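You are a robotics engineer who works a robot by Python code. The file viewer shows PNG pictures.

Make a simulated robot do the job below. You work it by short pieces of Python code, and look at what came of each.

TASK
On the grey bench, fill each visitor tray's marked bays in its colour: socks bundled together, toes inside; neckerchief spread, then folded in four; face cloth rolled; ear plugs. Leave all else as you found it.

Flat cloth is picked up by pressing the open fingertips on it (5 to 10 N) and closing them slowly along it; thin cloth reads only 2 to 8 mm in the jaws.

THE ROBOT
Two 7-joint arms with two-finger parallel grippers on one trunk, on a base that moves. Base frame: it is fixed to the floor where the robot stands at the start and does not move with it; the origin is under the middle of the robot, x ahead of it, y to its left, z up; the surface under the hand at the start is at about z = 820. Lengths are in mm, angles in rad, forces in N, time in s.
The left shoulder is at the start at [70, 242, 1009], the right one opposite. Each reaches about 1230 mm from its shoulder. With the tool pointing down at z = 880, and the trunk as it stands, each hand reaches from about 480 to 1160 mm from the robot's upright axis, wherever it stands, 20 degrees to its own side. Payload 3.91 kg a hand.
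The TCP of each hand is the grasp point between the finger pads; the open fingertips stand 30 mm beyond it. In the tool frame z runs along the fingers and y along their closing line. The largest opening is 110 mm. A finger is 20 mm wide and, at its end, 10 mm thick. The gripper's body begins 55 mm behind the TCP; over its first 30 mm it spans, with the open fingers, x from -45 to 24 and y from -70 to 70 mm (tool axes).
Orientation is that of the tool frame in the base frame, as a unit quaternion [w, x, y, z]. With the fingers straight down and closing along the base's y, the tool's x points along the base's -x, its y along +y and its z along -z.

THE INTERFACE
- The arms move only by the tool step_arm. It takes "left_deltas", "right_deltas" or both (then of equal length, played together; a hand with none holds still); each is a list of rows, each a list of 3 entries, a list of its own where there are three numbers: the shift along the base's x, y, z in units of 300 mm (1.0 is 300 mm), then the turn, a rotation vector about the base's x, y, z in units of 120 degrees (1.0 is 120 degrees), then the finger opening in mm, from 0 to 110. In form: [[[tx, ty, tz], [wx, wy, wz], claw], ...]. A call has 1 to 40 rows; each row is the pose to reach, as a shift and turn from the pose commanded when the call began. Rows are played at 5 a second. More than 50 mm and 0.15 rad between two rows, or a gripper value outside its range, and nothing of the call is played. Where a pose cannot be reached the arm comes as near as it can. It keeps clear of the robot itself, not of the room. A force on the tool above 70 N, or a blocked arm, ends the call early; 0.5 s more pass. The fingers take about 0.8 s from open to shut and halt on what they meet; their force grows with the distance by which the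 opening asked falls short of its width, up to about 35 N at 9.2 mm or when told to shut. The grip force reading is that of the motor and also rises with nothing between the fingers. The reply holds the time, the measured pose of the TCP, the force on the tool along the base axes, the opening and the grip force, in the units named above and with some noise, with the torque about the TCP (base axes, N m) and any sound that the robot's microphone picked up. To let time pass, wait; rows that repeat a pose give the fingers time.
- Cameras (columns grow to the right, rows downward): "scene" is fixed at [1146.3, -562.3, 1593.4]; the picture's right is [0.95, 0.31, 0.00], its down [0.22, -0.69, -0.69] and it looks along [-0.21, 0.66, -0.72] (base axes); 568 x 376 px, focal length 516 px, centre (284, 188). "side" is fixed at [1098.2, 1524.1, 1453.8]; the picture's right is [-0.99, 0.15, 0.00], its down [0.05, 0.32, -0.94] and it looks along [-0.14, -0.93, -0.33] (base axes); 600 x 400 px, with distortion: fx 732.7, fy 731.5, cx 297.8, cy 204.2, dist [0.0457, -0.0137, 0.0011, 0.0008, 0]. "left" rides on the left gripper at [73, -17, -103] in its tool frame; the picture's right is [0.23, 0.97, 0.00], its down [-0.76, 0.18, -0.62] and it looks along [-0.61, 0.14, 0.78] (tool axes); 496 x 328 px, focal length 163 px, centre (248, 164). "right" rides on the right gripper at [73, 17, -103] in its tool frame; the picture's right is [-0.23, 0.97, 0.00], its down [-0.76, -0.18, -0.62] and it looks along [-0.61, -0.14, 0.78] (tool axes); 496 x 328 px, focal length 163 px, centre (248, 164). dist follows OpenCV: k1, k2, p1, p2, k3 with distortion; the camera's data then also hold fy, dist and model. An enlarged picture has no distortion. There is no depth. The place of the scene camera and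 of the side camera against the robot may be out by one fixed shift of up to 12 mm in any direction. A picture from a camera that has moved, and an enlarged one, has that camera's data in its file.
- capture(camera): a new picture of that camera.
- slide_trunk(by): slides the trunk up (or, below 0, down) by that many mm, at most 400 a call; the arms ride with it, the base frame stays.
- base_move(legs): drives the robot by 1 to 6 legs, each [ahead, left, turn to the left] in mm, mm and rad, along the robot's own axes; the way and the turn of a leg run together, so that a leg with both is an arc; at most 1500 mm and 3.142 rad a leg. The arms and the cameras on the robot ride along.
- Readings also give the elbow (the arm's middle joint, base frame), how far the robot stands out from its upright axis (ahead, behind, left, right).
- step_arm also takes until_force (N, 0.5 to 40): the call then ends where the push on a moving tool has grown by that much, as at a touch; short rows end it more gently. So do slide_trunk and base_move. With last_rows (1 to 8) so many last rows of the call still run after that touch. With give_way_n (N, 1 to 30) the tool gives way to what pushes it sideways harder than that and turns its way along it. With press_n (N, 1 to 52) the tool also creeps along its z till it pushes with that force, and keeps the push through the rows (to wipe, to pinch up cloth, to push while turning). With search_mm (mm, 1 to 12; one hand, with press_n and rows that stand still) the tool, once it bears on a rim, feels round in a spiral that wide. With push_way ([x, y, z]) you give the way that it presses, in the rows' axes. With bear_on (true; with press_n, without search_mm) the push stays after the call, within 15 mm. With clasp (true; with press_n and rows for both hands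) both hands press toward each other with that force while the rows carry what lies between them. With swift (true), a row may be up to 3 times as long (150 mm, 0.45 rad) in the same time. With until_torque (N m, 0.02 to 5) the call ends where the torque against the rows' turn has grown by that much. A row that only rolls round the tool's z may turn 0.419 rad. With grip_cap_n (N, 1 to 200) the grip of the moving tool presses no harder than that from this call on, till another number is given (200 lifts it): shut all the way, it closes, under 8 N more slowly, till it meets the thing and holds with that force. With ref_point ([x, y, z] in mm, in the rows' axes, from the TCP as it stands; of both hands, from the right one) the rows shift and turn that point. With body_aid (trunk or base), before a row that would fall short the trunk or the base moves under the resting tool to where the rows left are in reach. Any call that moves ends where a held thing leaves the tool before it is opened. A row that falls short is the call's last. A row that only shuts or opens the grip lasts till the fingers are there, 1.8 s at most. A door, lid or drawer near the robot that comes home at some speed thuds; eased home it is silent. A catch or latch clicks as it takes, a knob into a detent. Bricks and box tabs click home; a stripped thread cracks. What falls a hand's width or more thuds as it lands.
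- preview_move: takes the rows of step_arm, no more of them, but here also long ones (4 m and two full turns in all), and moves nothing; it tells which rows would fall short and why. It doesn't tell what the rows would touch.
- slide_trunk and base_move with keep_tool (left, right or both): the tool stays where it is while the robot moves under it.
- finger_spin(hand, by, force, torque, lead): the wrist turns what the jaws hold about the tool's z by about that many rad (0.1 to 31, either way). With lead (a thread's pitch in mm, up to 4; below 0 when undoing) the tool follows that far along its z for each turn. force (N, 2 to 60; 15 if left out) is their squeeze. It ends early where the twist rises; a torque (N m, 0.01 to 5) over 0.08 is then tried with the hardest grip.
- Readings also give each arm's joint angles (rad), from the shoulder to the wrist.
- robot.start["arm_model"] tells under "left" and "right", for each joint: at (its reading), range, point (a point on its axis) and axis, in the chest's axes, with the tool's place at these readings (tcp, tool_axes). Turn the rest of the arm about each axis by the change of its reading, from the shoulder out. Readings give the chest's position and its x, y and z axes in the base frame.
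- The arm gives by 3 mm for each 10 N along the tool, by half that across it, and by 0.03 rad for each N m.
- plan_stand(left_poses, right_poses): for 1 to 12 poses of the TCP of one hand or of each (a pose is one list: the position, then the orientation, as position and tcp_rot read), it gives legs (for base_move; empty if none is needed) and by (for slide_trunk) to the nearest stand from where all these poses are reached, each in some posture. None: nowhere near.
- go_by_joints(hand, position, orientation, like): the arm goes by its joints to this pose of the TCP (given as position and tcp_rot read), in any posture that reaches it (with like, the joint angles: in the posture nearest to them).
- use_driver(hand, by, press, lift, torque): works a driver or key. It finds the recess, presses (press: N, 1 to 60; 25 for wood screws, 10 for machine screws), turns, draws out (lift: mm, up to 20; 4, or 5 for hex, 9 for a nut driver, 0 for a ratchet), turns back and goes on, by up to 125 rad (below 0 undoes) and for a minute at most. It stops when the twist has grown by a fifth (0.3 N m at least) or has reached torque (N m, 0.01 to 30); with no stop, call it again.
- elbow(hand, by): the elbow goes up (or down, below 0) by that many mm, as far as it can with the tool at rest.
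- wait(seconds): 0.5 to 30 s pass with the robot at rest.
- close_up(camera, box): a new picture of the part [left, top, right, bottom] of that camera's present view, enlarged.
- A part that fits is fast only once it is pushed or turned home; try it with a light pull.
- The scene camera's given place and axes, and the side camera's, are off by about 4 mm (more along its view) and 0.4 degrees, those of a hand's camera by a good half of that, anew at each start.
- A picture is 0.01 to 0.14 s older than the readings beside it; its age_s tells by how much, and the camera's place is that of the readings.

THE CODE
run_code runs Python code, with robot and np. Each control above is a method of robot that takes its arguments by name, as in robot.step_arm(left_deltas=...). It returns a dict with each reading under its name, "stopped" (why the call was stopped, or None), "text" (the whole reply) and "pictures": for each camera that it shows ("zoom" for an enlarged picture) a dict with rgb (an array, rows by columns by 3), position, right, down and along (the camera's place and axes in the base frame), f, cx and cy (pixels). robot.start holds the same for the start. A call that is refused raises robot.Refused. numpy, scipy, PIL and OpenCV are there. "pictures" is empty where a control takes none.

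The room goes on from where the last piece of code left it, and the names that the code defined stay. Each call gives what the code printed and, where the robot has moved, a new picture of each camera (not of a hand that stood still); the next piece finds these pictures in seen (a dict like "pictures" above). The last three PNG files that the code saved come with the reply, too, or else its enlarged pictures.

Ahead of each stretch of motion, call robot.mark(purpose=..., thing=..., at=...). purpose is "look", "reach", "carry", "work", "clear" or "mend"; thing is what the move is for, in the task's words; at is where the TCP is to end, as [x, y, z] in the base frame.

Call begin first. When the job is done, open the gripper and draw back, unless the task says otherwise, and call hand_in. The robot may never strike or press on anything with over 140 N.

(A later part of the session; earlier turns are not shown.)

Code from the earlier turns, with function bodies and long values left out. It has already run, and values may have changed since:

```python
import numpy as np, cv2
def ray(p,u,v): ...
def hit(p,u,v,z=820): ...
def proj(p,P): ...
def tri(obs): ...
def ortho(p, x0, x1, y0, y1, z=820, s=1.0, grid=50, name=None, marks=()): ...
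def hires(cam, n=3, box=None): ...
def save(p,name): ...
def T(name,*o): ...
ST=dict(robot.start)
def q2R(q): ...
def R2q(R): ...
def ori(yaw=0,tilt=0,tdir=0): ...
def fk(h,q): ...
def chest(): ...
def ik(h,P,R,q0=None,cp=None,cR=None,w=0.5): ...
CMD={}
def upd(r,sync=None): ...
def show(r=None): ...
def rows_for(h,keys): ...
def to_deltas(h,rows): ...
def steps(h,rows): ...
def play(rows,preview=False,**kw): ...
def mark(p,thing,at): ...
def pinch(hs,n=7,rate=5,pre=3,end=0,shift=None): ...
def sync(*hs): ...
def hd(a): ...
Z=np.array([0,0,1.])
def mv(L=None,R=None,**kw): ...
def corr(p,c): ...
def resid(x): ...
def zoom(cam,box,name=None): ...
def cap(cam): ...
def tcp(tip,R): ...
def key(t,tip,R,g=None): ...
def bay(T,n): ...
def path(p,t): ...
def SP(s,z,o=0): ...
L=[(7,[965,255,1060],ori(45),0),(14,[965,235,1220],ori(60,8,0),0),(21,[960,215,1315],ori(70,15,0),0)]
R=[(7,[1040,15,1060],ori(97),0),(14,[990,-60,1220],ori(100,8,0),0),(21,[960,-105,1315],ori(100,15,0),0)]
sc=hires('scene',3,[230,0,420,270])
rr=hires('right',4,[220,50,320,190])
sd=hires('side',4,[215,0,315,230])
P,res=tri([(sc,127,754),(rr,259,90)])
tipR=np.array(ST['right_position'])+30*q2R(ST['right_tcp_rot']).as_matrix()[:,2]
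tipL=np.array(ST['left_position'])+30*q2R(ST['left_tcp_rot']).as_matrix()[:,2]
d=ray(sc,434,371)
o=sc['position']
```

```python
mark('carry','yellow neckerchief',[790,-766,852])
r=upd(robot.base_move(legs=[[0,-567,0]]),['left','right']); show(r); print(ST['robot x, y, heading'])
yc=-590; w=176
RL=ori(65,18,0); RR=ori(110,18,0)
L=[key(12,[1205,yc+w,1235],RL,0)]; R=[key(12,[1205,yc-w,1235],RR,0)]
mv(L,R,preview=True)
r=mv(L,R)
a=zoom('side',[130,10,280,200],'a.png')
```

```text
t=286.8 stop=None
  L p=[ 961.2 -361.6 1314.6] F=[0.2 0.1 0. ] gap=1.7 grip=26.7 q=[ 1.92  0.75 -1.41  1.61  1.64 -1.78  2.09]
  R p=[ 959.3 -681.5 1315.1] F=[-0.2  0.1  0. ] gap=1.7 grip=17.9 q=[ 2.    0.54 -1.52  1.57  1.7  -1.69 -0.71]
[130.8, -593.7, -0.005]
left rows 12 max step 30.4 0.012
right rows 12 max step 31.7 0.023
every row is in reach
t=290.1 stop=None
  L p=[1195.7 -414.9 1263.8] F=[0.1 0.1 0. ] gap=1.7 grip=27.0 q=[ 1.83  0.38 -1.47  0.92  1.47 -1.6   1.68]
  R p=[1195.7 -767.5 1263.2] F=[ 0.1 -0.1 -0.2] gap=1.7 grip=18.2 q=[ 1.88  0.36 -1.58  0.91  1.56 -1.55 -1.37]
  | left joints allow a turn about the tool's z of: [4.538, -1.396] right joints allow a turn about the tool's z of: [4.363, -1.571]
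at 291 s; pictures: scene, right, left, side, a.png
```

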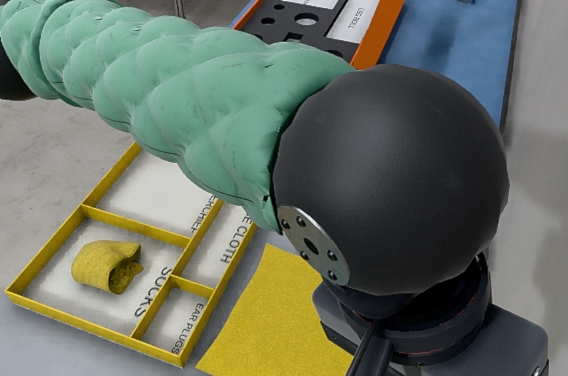

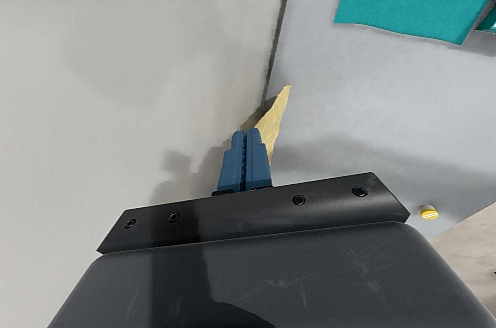

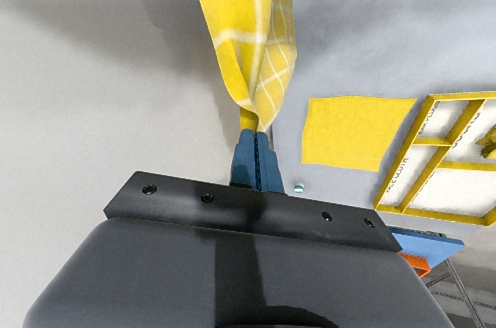

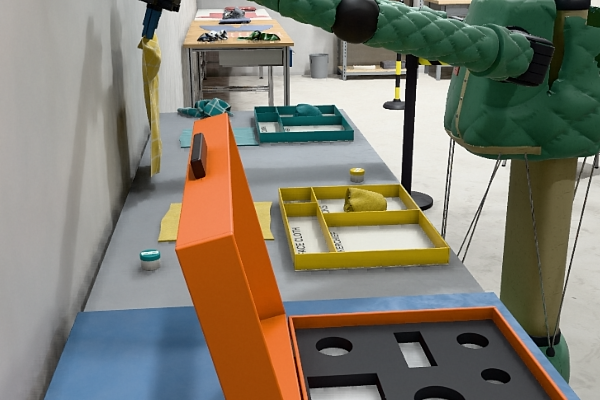

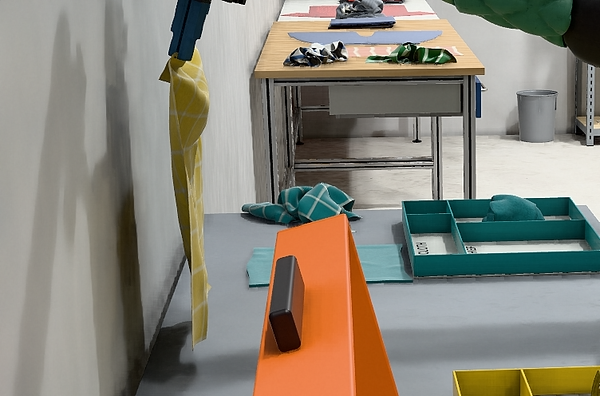

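```python
mark('work','yellow neckerchief',[787,-777,852])
pts=[(4,1198,1203,181),(7,1168,1180,184),(11,1095,1112,185),(16,975,998,186),(21,868,895,186),(25,812,843,186),(28,797,826,186)]
def lay(side):
    K=[]
    for t,x,z,w in pts:
        f=t/28
        if side>0: R_=ori(65-20*f,18+10*f,-40*f)
        else: R_=ori(110+25*f,18+10*f,40*f)
        K.append(key(t,[x,yc+side*w,z],R_,0))
    return K
mv(lay(1),lay(-1),preview=True)
r=mv(lay(1),lay(-1))
a=zoom('side',[140,120,330,220],'a.png')
```

```text
left rows 28 max step 34.8 0.02
right rows 28 max step 34.8 0.023
every row is in reach
t=297.4 stop=None
  L p=[ 785.4 -396.3  852.4] F=[0.2 0.2 0.5] gap=1.7 grip=27.2 q=[ 1.34  1.07 -1.62  2.23  1.06 -1.02  2.06]
  R p=[ 785.7 -787.3  852.8] F=[0.1 0.  0.6] gap=1.7 grip=18.3 q=[ 1.45  1.04 -1.74  2.22  1.07 -0.97 -1.05]
  | left joints allow a turn about the tool's z of: [5.411, -1.047] right joints allow a turn about the tool's z of: [4.189, -2.269]
at 297 s; pictures: scene, right, left, side, a.png
```

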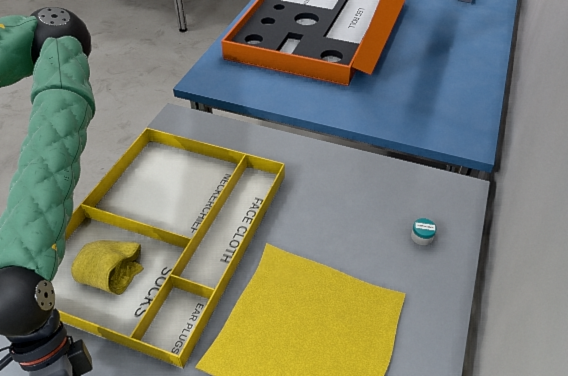

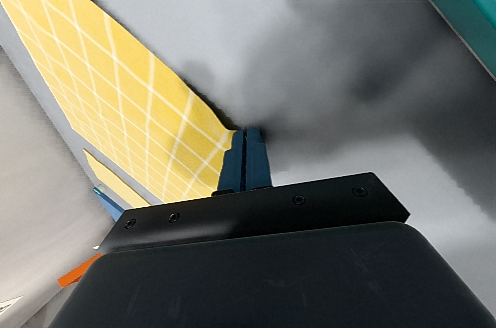

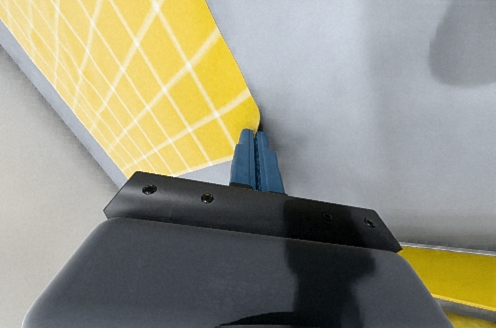

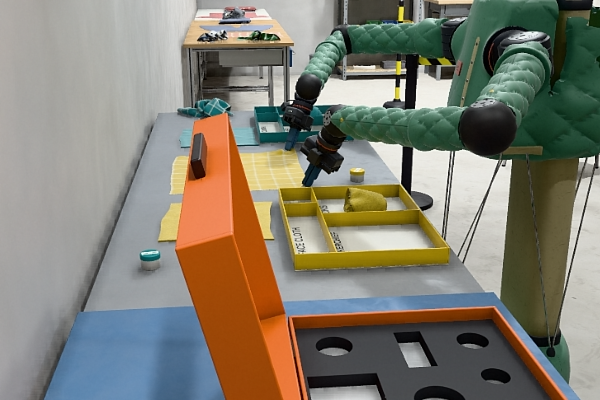

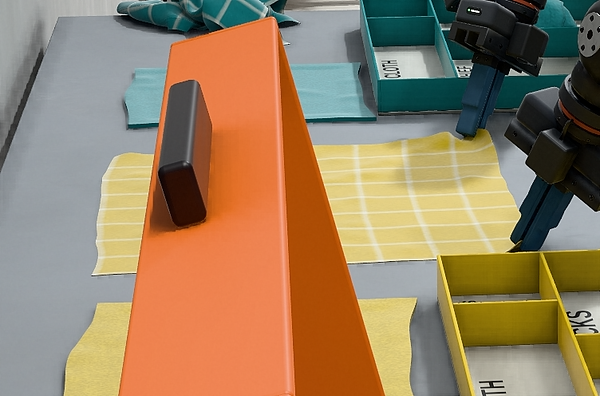

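```python
def tip(h): return CMD[h][0]+30*CMD[h][1].as_matrix()[:,2]
tl=tip('left'); tr=tip('right'); RL=CMD['left'][1]; RR=CMD['right'][1]
mark('clear','yellow neckerchief',[790,-790,930])
L=[key(2,tl+hd(135)*8+Z*3,RL,18),key(6,tl+hd(135)*26+Z*26,RL,22),key(14,[815,-400,930],ori(55,10,-40),30)]
R=[key(2,tr+hd(225)*8+Z*3,RR,18),key(6,tr+hd(225)*26+Z*26,RR,22),key(14,[815,-780,930],ori(120,10,40),30)]
r=mv(L,R)
A=hires('left',2,[0,0,400,220]); B=hires('right',2,[0,0,400,220]); C=hires('side',4,[150,135,330,215])
ia=ortho(A,740,1240,-840,-340,z=822,s=1.4); ib=ortho(B,740,1240,-840,-340,z=822,s=1.4); ic=ortho(C,740,1240,-840,-340,z=822,s=1.4)
save(np.hstack([ia,ib]),'a.png'); save(ic,'b.png'); save(C,'c.png')
```

```text
t=300.8 stop=None
  L p=[ 810.2 -398.   960. ] F=[0.2 0.6 0.2] gap=30.0 grip=0.0 q=[ 1.54  0.96 -1.56  2.12  1.46 -1.41  2.13]
  R p=[ 810.9 -785.1  959.6] F=[ 0.  -0.3  0.2] gap=29.3 grip=0.0 q=[ 1.64  0.93 -1.68  2.11  1.49 -1.34 -0.9 ]
  | left joints allow a turn about the tool's z of: [5.061, -0.873] right joints allow a turn about the tool's z of: [3.84, -2.094]
at 301 s; pictures: scene, right, left, side, a.png, b.png, c.png
```

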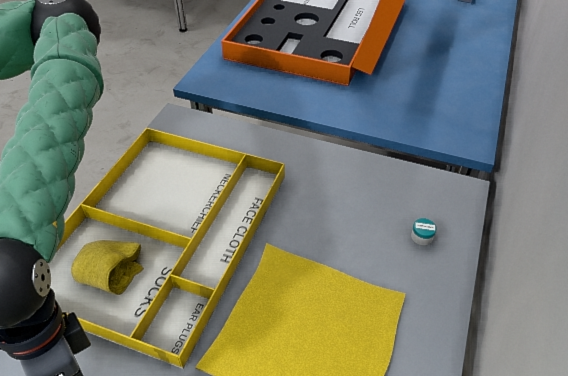

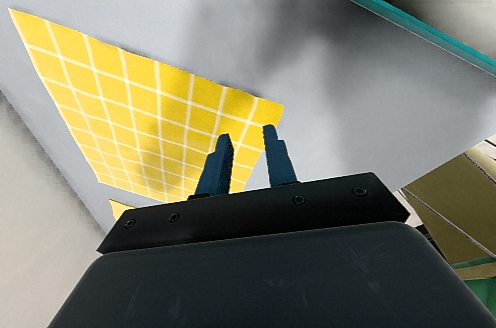

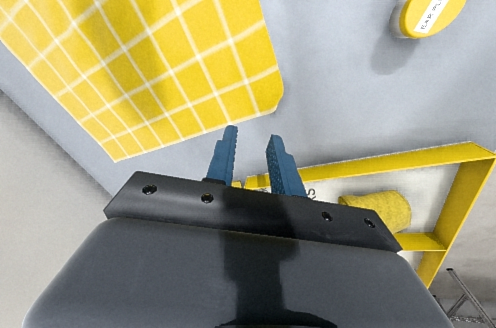

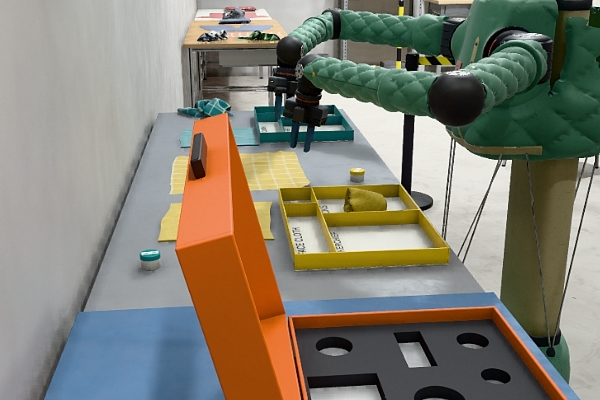

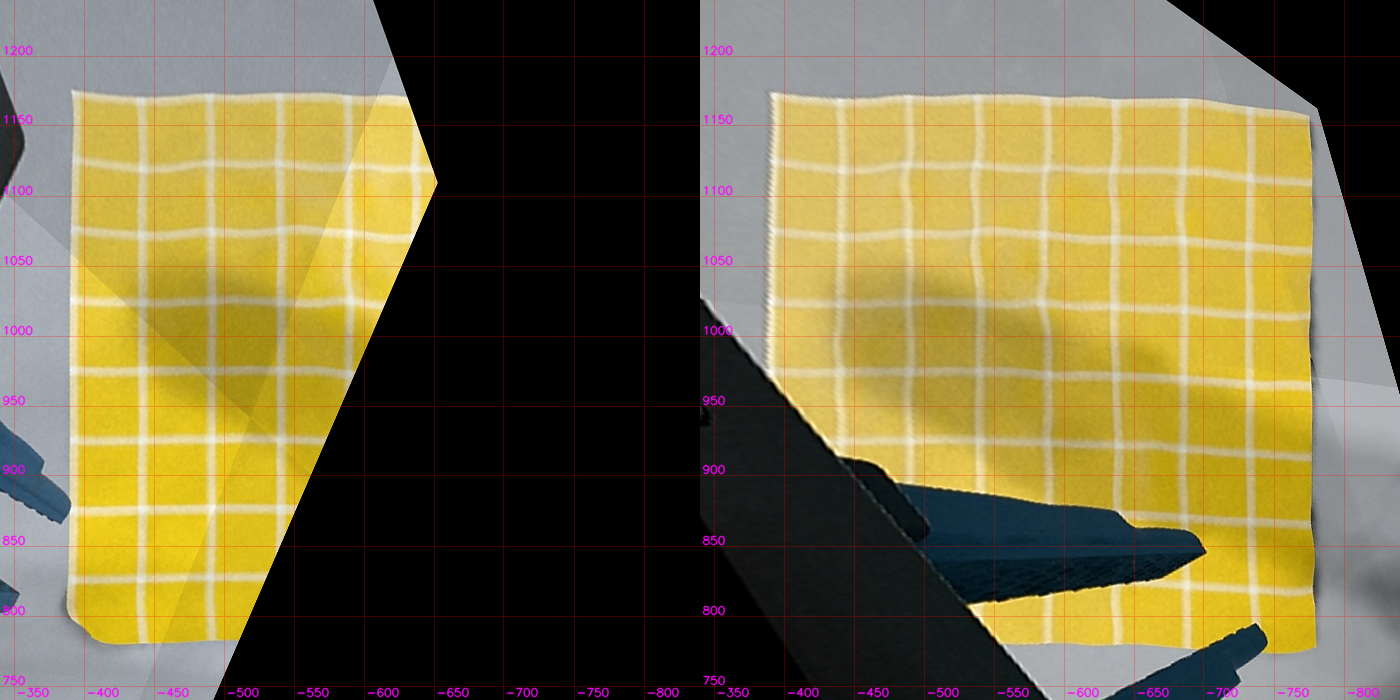

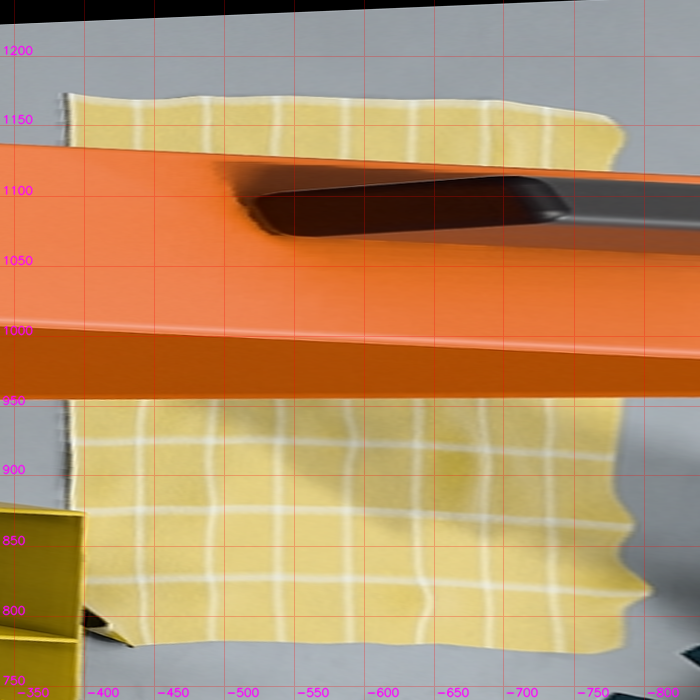

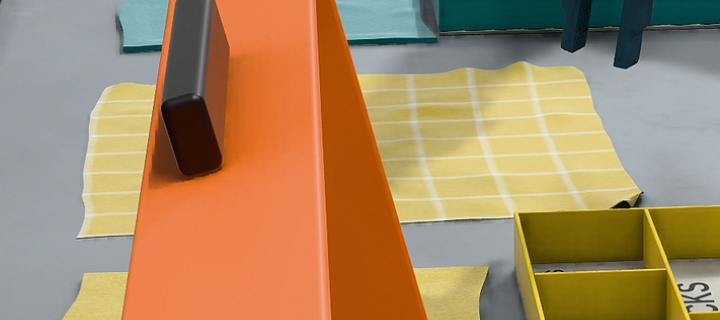

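```python
a=zoom('left',[240,80,320,135],'a.png'); a=zoom('side',[285,170,325,197],'b.png'); a=zoom('right',[235,80,315,135],'c.png')
```

```text
at 301 s; pictures: a.png, b.png, c.png
```

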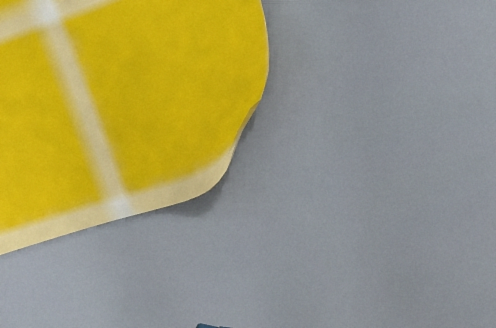

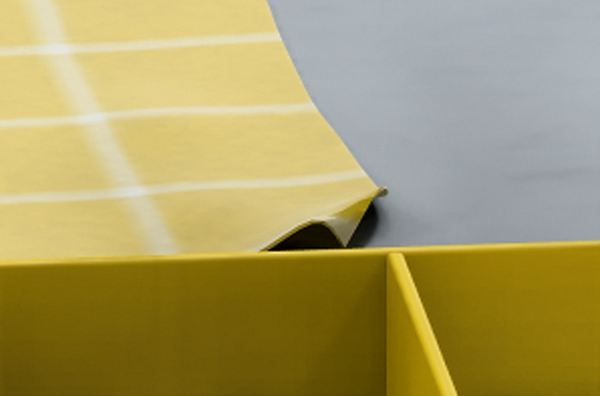

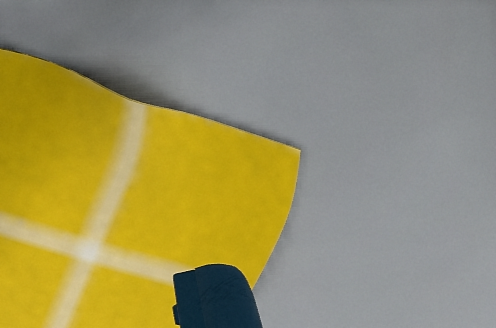

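```python
sync()
RL=ori(85,1,175); RR=ori(88,1,178)
cL=np.array([1161,-402,0.]); cR=np.array([1147,-765,0.])
L=[key(11,cL+[-15,0,868],RL,30),key(14,cL+Z*838,RL,30),key(18,cL+Z*822.5,RL,30)]
R=[key(11,cR+[-15,0,868],RR,30),key(14,cR+Z*838,RR,30),key(18,cR+Z*822.5,RR,30)]
mv(L+[key(30,[975,-402,975],ori(85,20,0),0),key(42,[794,-401,828],ori(85,35,0),0)],R+[key(30,[975,-765,975],ori(88,20,0),0),key(42,[794,-765,828],ori(88,35,0),0)],preview=True)
mark('reach','yellow neckerchief corners',cR+Z*851)
r=mv(L,R)
a=zoom('right',[180,70,320,170],'a.png'); a=zoom('left',[180,70,320,170],'b.png')
```

```text
left rows 42 max step 44.4 0.076
right rows 42 max step 42.5 0.08
every row is in reach
t=304.7 stop=None
  L p=[1162.1 -401.9  852.5] F=[0.2 0.7 0.4] gap=30.0 grip=0.1 q=[ 1.47  0.41 -1.6   0.95  1.54 -1.47  2.03]
  R p=[1147.2 -765.2  852.3] F=[ 0.  -0.2  0.2] gap=29.3 grip=0.1 q=[ 1.52  0.4  -1.71  1.    1.62 -1.42 -0.93]
  | left joints allow a turn about the tool's z of: [4.887, -0.873] right joints allow a turn about the tool's z of: [4.014, -1.92]
at 305 s; pictures: scene, right, left, side, a.png, b.png
```

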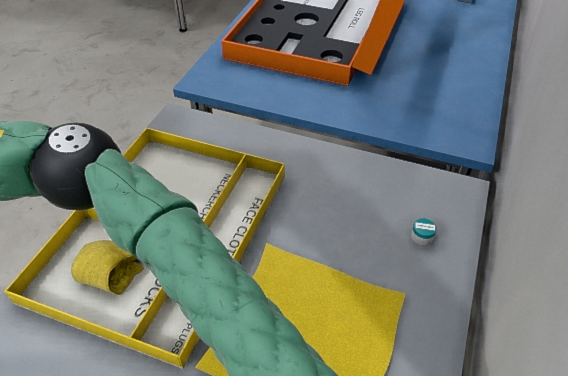

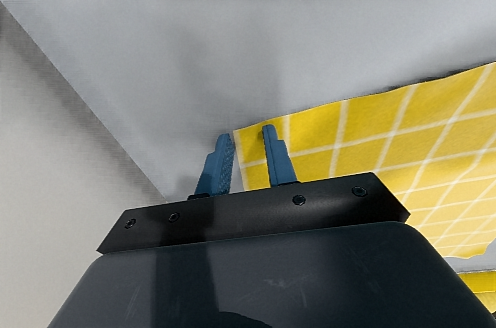

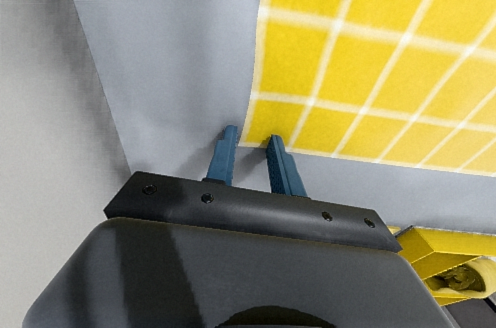

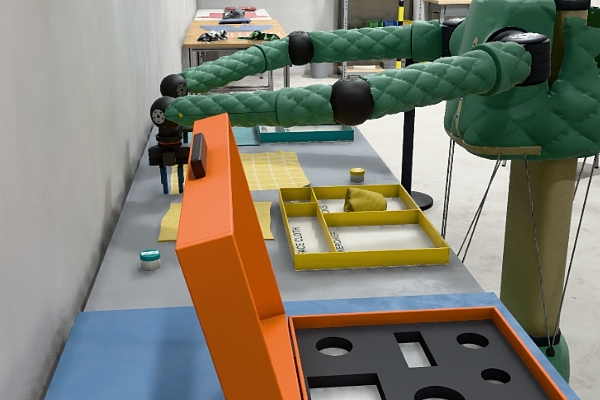

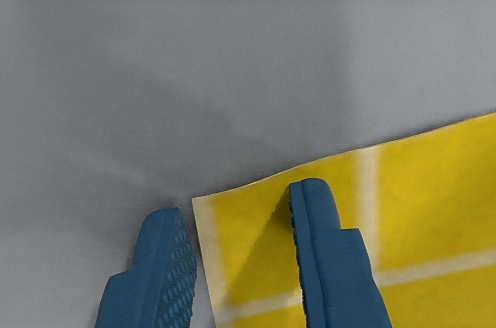

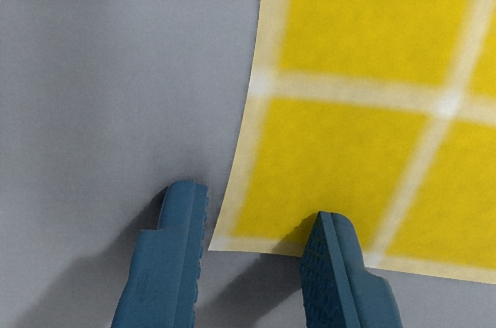

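```python
r=pinch(['left','right'],n=7,rate=5,pre=3,shift={'left':[-11,0,0],'right':[-11,0,0]})
mark('work','yellow neckerchief',[775,-765,852])
L=[key(4,[1120,-402,862],ori(85,5,0),0),key(9,[1060,-402,925],ori(85,12,0),0)]
R=[key(4,[1108,-765,862],ori(88,5,0),0),key(9,[1050,-765,925],ori(88,12,0),0)]
r=mv(L,R)
a=zoom('right',[150,40,370,190],'a.png'); a=zoom('left',[150,40,370,190],'b.png')
```

```text
t=306.8 stop=None
  L p=[1151.3 -402.9  851.4] F=[-0.4  1.1  8.4] gap=1.9 grip=34.1 q=[ 1.46  0.43 -1.59  0.99  1.53 -1.47  2.06]
  R p=[1137.  -764.9  851. ] F=[ 1.5 -0.2  6.3] gap=0.0 grip=19.2 q=[ 1.52  0.42 -1.7   1.05  1.6  -1.41 -0.91]
  | left joints allow a turn about the tool's z of: [4.887, -0.873] right joints allow a turn about the tool's z of: [3.84, -1.92]
t=308.1 stop=stopped in row 4 (right hand): the held thing left the tool; the commanded pose is now the measured one
  L p=[1123.  -401.5  881.6] F=[0.1 0.3 0.2] gap=1.9 grip=34.1 q=[ 1.49  0.52 -1.58  1.2   1.47 -1.44  2.17]
  R p=[1110.6 -764.6  881. ] F=[ 0.  -0.2  0. ] gap=0.0 grip=18.6 q=[ 1.55  0.5  -1.7   1.24  1.54 -1.37 -0.8 ]
  | left joints allow a turn about the tool's z of: [5.061, -0.873] right joints allow a turn about the tool's z of: [3.84, -2.094] stopped in row 4 (right hand): the held thing left the tool; the commanded pose is now the measured one
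at 308 s; pictures: scene, right, left, side, a.png, b.png
```

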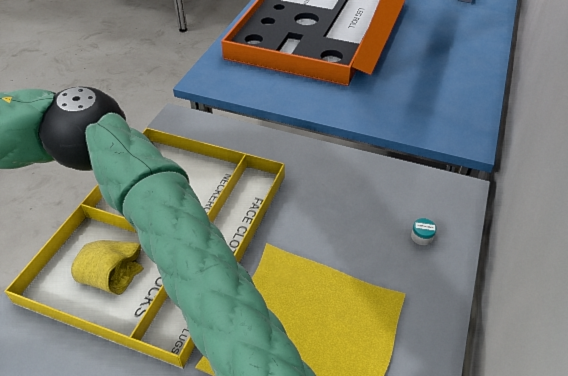

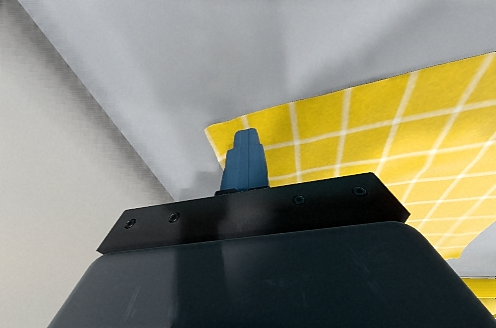

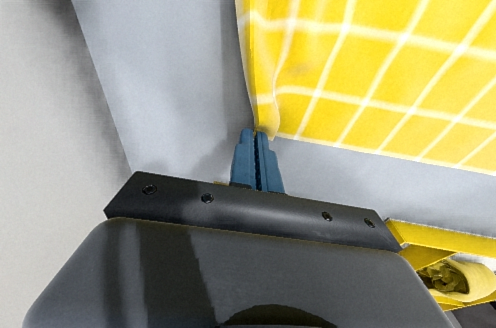

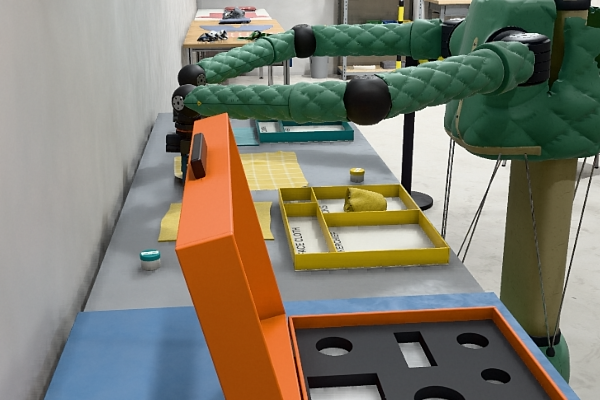

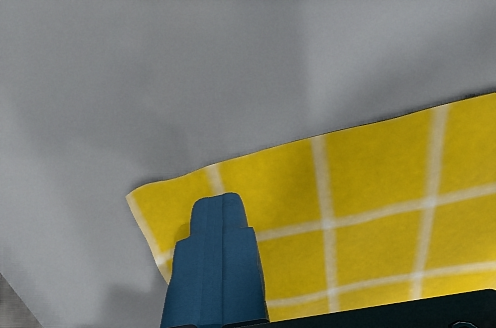

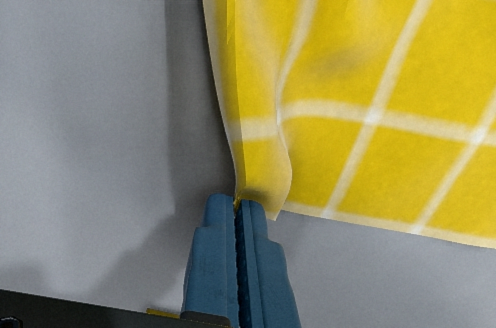

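```python
B=hires('right',3,[170,70,330,200]); ortho(B,1060,1200,-820,-680,z=822,s=5,name='a.png',grid=20)
print(CMD['right'][0],CMD['left'][0])
```

```text
[1110.6 -764.6  881. ] [1123.  -401.5  881.6]
at 308 s; pictures: a.png
```

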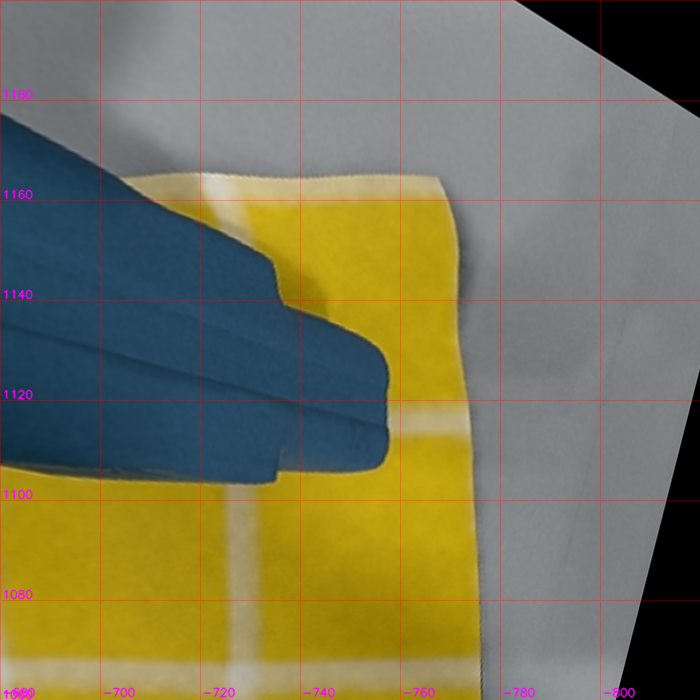

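```python
CMD['right'][2]=0; CMD['left'][2]=0
RR=ori(90); cR=np.array([1140,-759,0.])
mark('mend','yellow neckerchief corner',cR+Z*851)
r=mv(R=[key(4,cR+[-6,0,845],RR,34),key(8,cR+Z*822.5,RR,34)])
r=pinch(['right'],n=8,rate=4,pre=3,shift={'right':[-5,0,0]})
a=zoom('right',[190,80,310,165],'a.png')
```

```text
t=310.2 stop=None
  L p=[1122.  -401.1  882.6] F=[0.  0.3 0.3] gap=1.9 grip=34.0 q=[ 1.49  0.53 -1.58  1.21  1.47 -1.44  2.17]
  R p=[1138.6 -758.6  853.3] F=[ 0.2 -0.3  0.1] gap=33.8 grip=0.1 q=[ 1.51  0.41 -1.68  1.06  1.58 -1.41 -0.93]
  | right joints allow a turn about the tool's z of: [3.84, -1.92]
t=313.6 stop=None
  L p=[1122.  -401.   882.6] F=[0.  0.3 0.1] gap=1.9 grip=34.5 q=[ 1.49  0.52 -1.58  1.2   1.47 -1.44  2.17]
  R p=[1134.9 -758.3  851. ] F=[ 1.4 -0.1  7.8] gap=1.7 grip=35.0 q=[ 1.5   0.42 -1.67  1.07  1.57 -1.41 -0.92]
  | right joints allow a turn about the tool's z of: [3.84, -1.92]
at 314 s; pictures: scene, right, side, a.png
```

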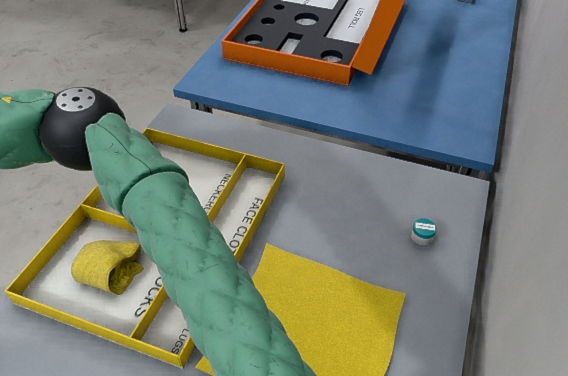

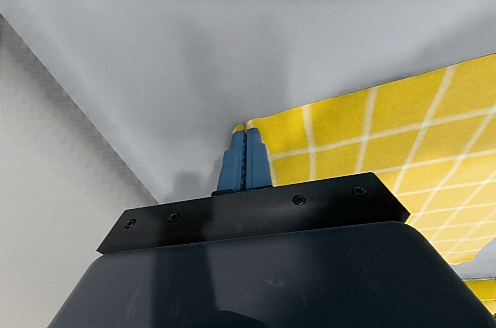

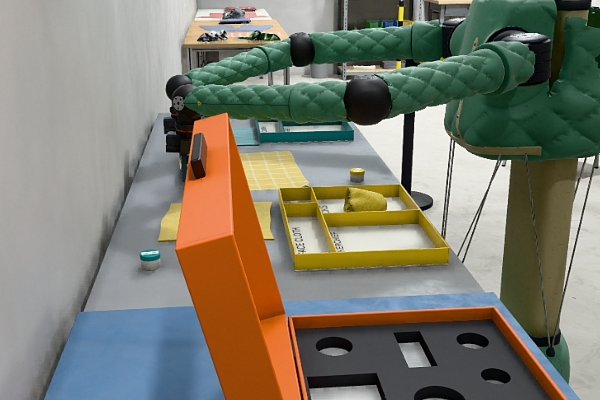

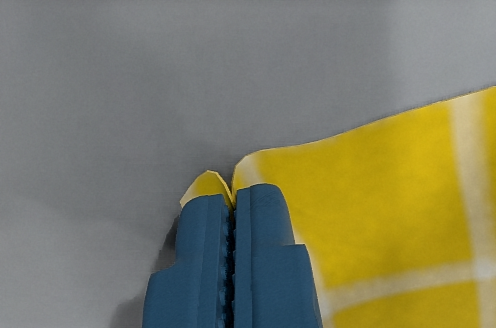

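```python
mark('work','yellow neckerchief',[795,-767,852])
L=[key(5,[1105,-402,875],ori(85,7,0),0),key(10,[1045,-401,935],ori(85,14,0),0),key(15,[975,-401,968],ori(84,24,0),0),key(20,[900,-401,925],ori(82,32,0),0),key(25,[842,-401,868],ori(80,38,0),0)]
R=[key(5,[1097,-762,870],ori(90,7,0),0),key(10,[1038,-766,930],ori(90,14,0),0),key(15,[972,-768,960],ori(90,24,0),0),key(20,[903,-768,920],ori(90,32,0),0),key(25,[850,-768,868],ori(90,38,0),0)]
r=mv(L,R)
a=zoom('side',[220,120,330,200],'a.png'); a=zoom('right',[130,40,370,200],'b.png'); a=zoom('left',[130,0,370,190],'c.png')
```

```text
t=319.8 stop=None
  L p=[ 822.5 -399.9  892.6] F=[ 0.4 -1.3  0.1] gap=1.9 grip=33.6 q=[ 1.44  0.97 -1.68  2.26  0.7  -1.32  2.84]
  R p=[ 830.3 -767.9  888.8] F=[-0.1  1.8  0.3] gap=1.7 grip=35.0 q=[ 1.52  0.9  -1.78  2.23  0.71 -1.3  -0.06]
  | left joints allow a turn about the tool's z of: [6.283, -1.571] right joints allow a turn about the tool's z of: [4.538, -3.316]
at 320 s; pictures: scene, right, left, side, a.png, b.png, c.png
```

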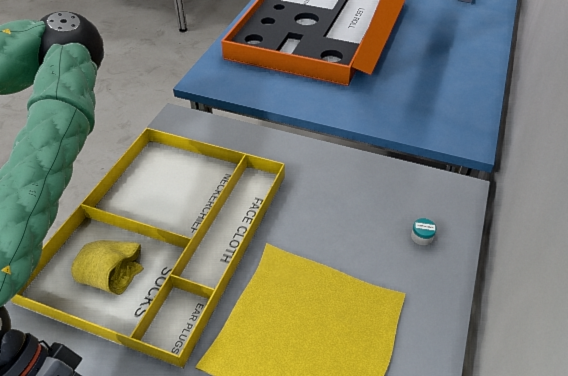

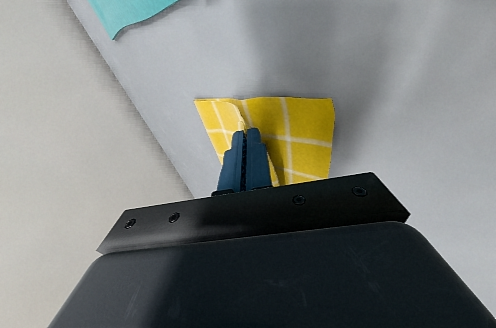

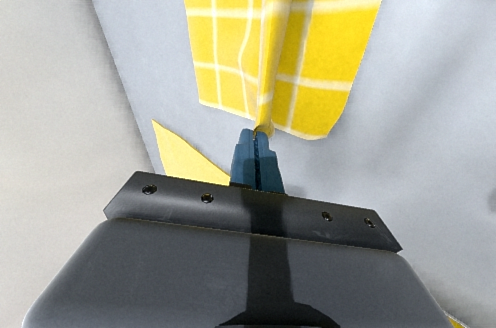

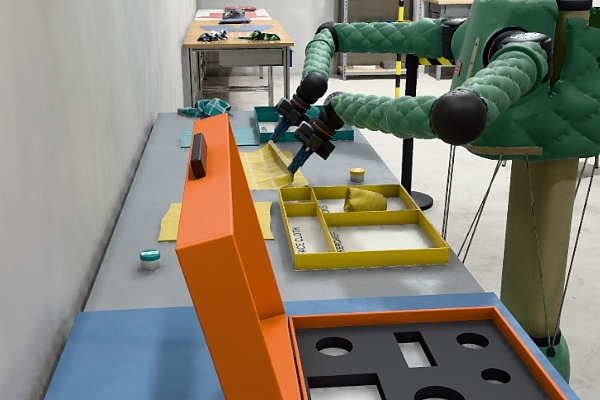

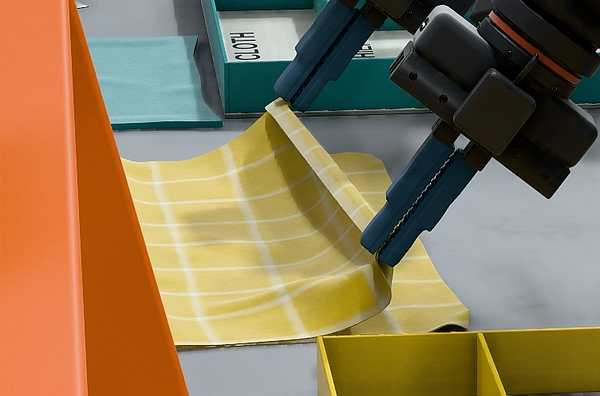

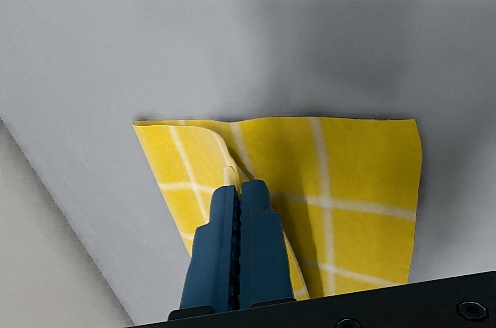

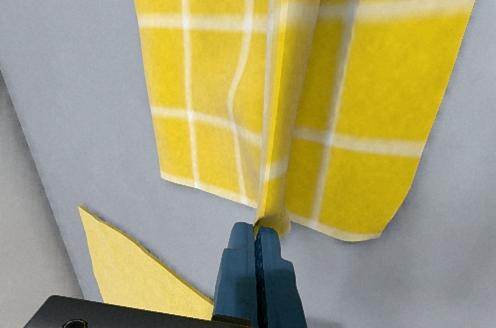

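```python
A=hires('left',2,[100,0,400,220]); B=hires('right',2,[100,0,400,220])
ia=ortho(A,740,1060,-500,-350,z=824,s=2.5,grid=20); ib=ortho(B,740,1060,-820,-670,z=824,s=2.5,grid=20)
save(np.hstack([ia,ib]),'a.png')
```

```text
at 320 s; pictures: a.png
```

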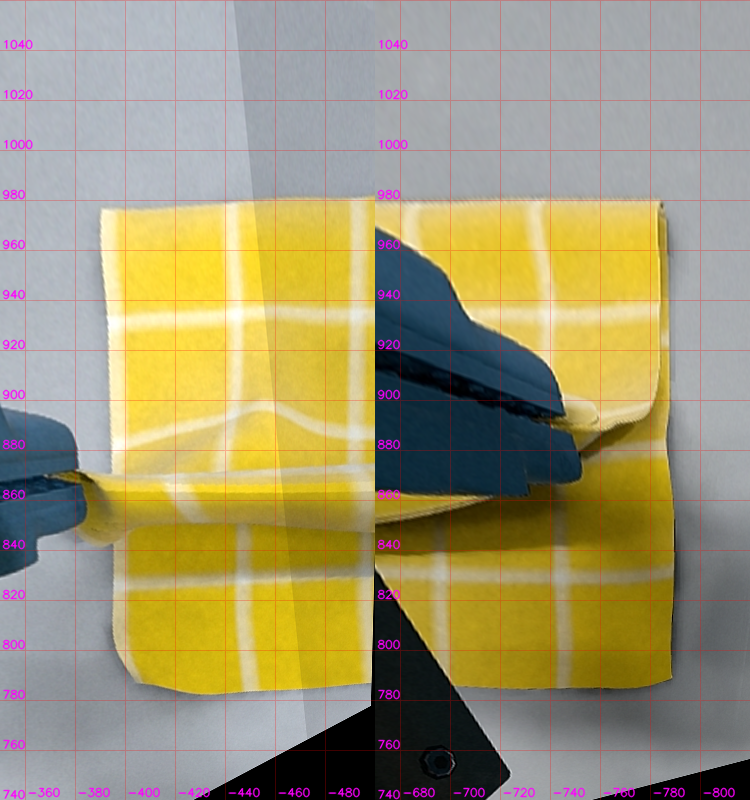

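```python
L=[key(4,[818,-404,840],ori(80,32,0),0),key(7,[808,-405,828],ori(80,20,0),0),key(9,[802,-405,828],ori(80,12,0),18),key(15,[765,-405,827],ori(80,4,0),20)]
R=[key(4,[832,-772,840],ori(90,32,0),0),key(7,[824,-773,828],ori(90,20,0),0),key(9,[817,-773,828],ori(90,12,0),18),key(15,[765,-773,827],ori(90,4,0),20)]
r=mv(L,R)
a=zoom('side',[220,135,320,200],'a.png'); a=zoom('right',[100,40,340,200],'b.png'); a=zoom('left',[100,0,370,190],'c.png')
```

```text
t=323.4 stop=None
  L p=[ 761.4 -403.7  858.2] F=[0.2 0.5 0.4] gap=18.0 grip=0.0 q=[ 1.46  0.93 -1.68  2.17  1.32 -1.43  2.67]
  R p=[ 761.4 -773.7  853.7] F=[ 0.  -0.5  0.2] gap=20.6 grip=0.1 q=[ 1.54  0.88 -1.78  2.16  1.34 -1.37 -0.26]
  | left joints allow a turn about the tool's z of: [5.585, -0.349] right joints allow a turn about the tool's z of: [3.316, -2.793]
at 323 s; pictures: scene, right, left, side, a.png, b.png, c.png
```

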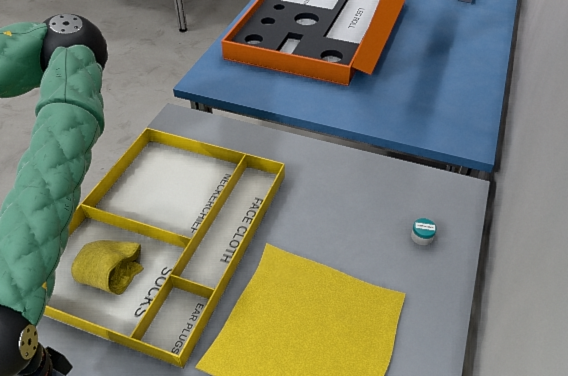

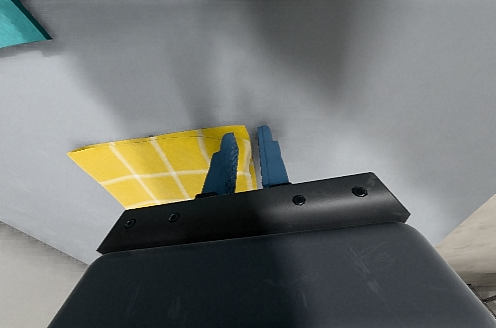

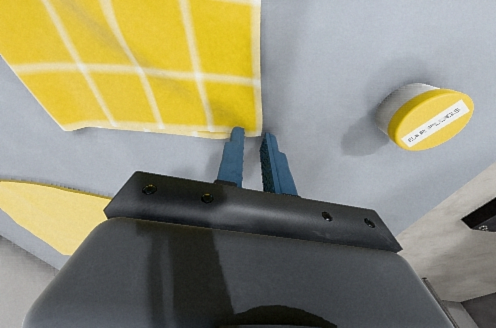

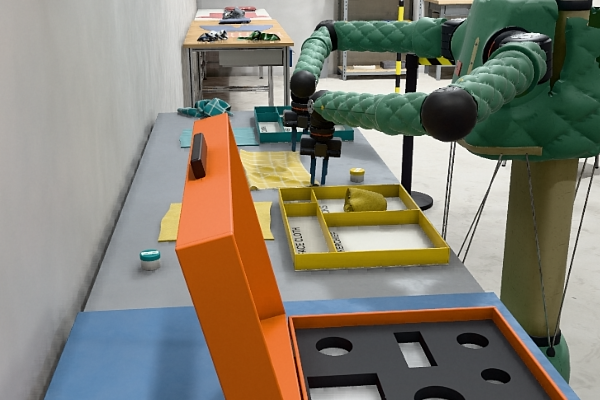

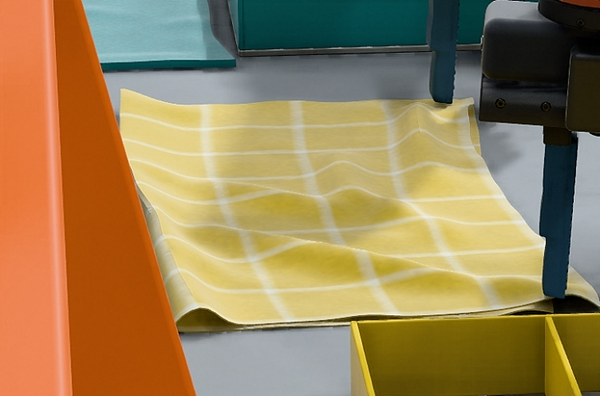

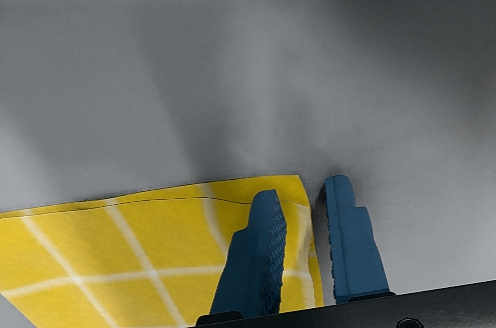

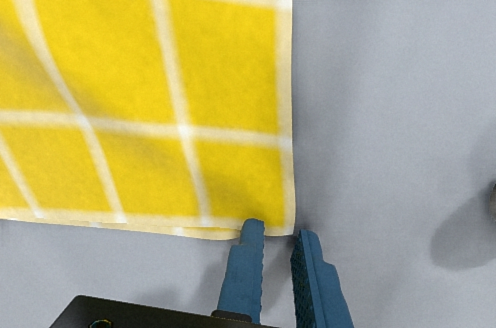

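```python
sync()
tl=tip('left'); tr=tip('right')
mark('reach','yellow neckerchief',[955,-588,851])
L=[key(4,tl+[-4,0,35],CMD['left'][1],20),key(20,[775,-580,935],ori(0),36)]
R=[key(4,tr+[-4,0,35],CMD['right'][1],20),key(20,[975,-595,935],ori(180),36)]
mv(L,R,preview=True)
r=mv(L,R)
A=hires('left',2,[0,0,496,220]); B=hires('right',2,[0,0,496,220])
ia=ortho(A,720,1020,-830,-350,z=823,s=2.5,grid=20,name='a.png'); ib=ortho(B,720,1020,-830,-350,z=823,s=2.5,grid=20,name='b.png')
a=zoom('side',[220,135,320,200],'c.png')
```

```text
left rows 20 max step 17.4 0.13
right rows 20 max step 26.9 0.147
every row is in reach
t=328.1 stop=None
  L p=[ 775.2 -579.6  965. ] F=[0.2 0.6 0.2] gap=34.8 grip=0.0 q=[ 1.6   0.59 -1.6   2.05  1.58 -1.54  1.46]
  R p=[ 974.8 -594.5  964.8] F=[-0.2 -0.2 -0.2] gap=35.5 grip=0.1 q=[ 1.65  0.41 -1.68  1.53  1.64 -1.49 -2.04]
  | left joints allow a turn about the tool's z of: [4.363, -1.571] right joints allow a turn about the tool's z of: [5.061, -0.873]
at 328 s; pictures: scene, right, left, side, a.png, b.png, c.png
```

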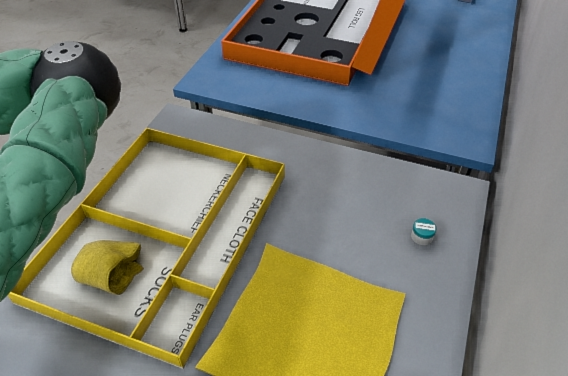

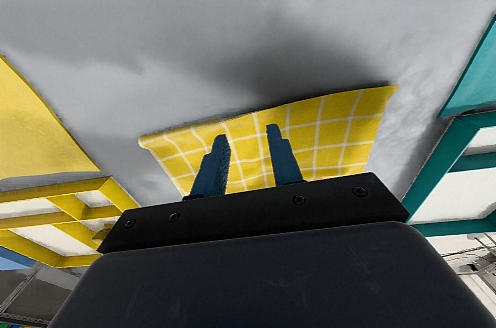

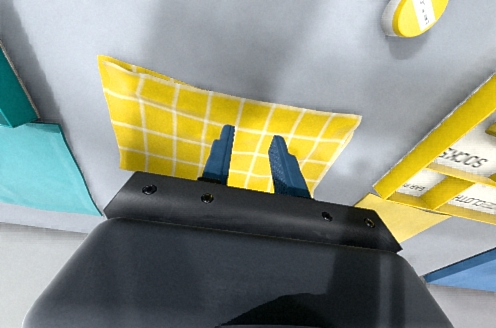

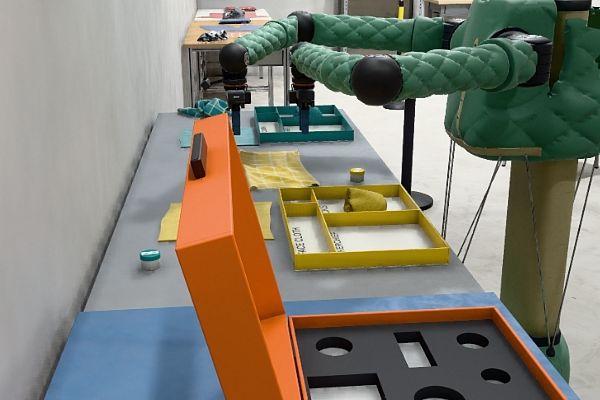

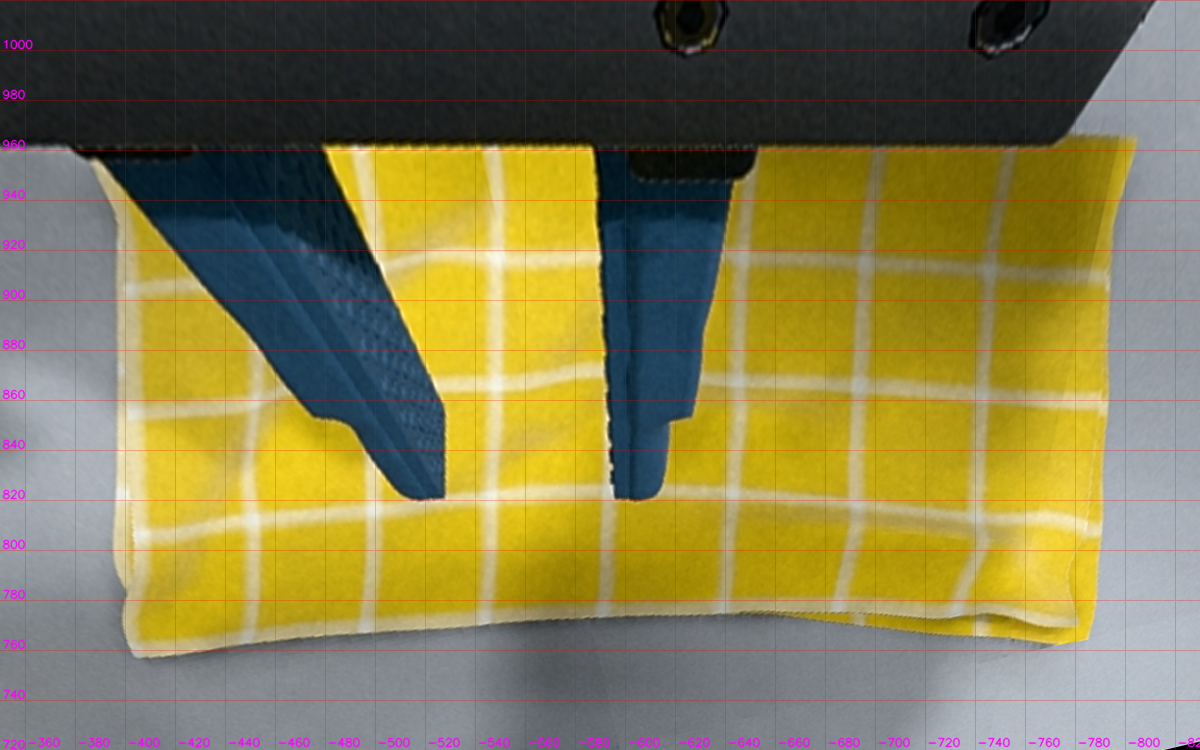

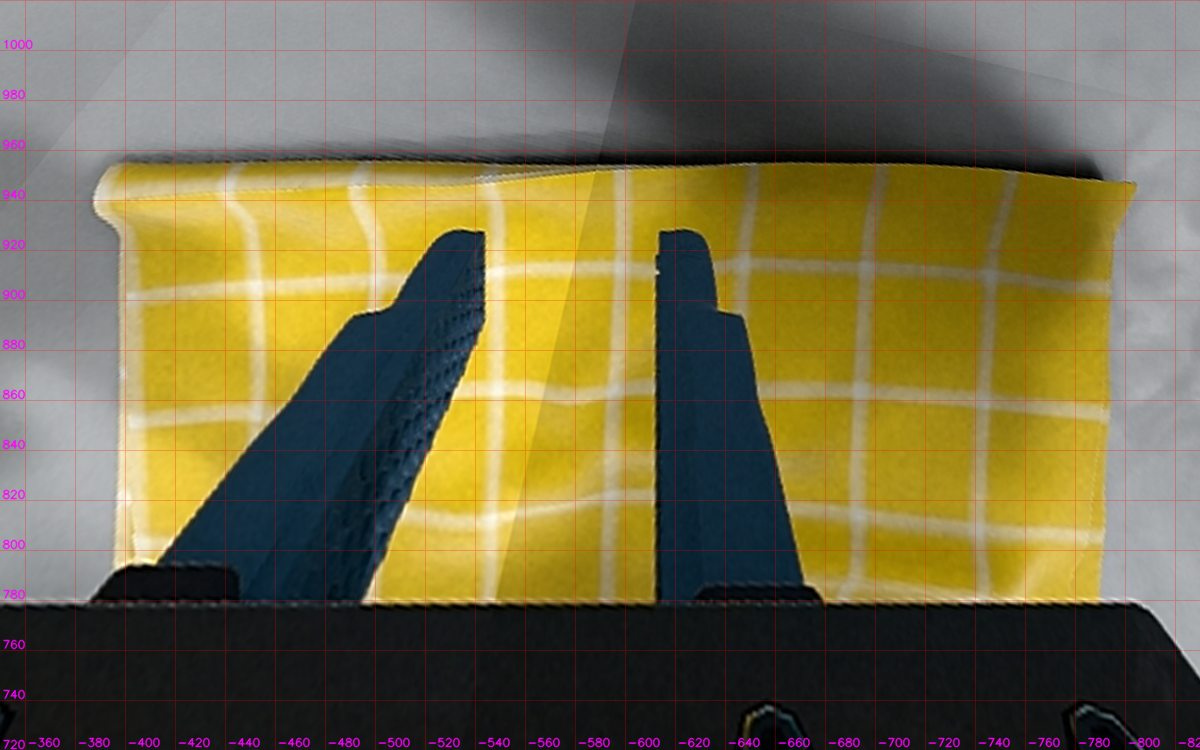

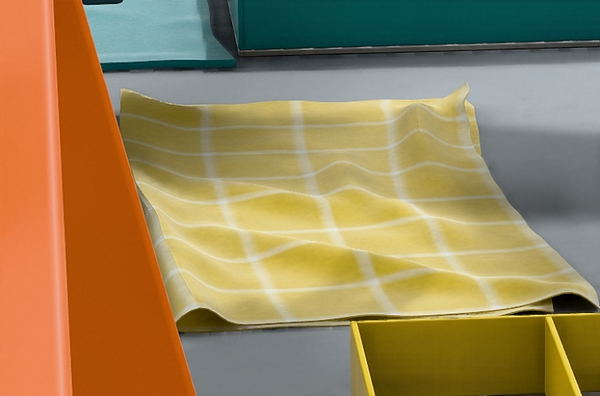

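```python
sync()
RL=ori(-1,4,0); RR=ori(179,4,180)
cL=np.array([789,-593.5,0.]); cR=np.array([944,-597,0.])
L=[key(7,cL+Z*845,RL,40),key(11,cL+Z*824,RL,40)]
R=[key(7,cR+Z*848,RR,40),key(11,cR+Z*824,RR,40)]
mv(L,R,preview=True)
r=mv(L,R)
r=pinch(['left','right'],n=9,rate=4,pre=4,shift={'left':[-2,0,0],'right':[2,0,0]})
a=zoom('left',[170,70,330,175],'a.png'); a=zoom('right',[170,70,330,175],'b.png')
```

```text
left rows 11 max step 17.8 0.015
right rows 11 max step 17.7 0.015
every row is in reach
t=331.1 stop=None
  L p=[ 786.7 -593.7  853.5] F=[0.3 0.4 0.4] gap=39.8 grip=0.1 q=[ 1.48  0.55 -1.7   2.01  1.35 -1.43  1.48]
  R p=[ 946.8 -597.5  853.5] F=[ 0.1 -0.3  0. ] gap=39.6 grip=0.0 q=[ 1.53  0.42 -1.72  1.55  1.59 -1.42 -2.  ]
  | left joints allow a turn about the tool's z of: [4.363, -1.571] right joints allow a turn about the tool's z of: [5.061, -0.873]
t=335.8 stop=None
  L p=[ 785.7 -594.1  852.5] F=[ 0.6  1.5 10. ] gap=1.9 grip=34.6 q=[ 1.48  0.55 -1.7   2.01  1.35 -1.43  1.47]
  R p=[ 948.1 -596.7  851.7] F=[-1.5 -0.6  7.6] gap=1.9 grip=34.2 q=[ 1.52  0.42 -1.72  1.54  1.58 -1.43 -2.01]
  | left joints allow a turn about the tool's z of: [4.363, -1.571] right joints allow a turn about the tool's z of: [5.061, -0.873]
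at 336 s; pictures: scene, right, left, side, a.png, b.png
```

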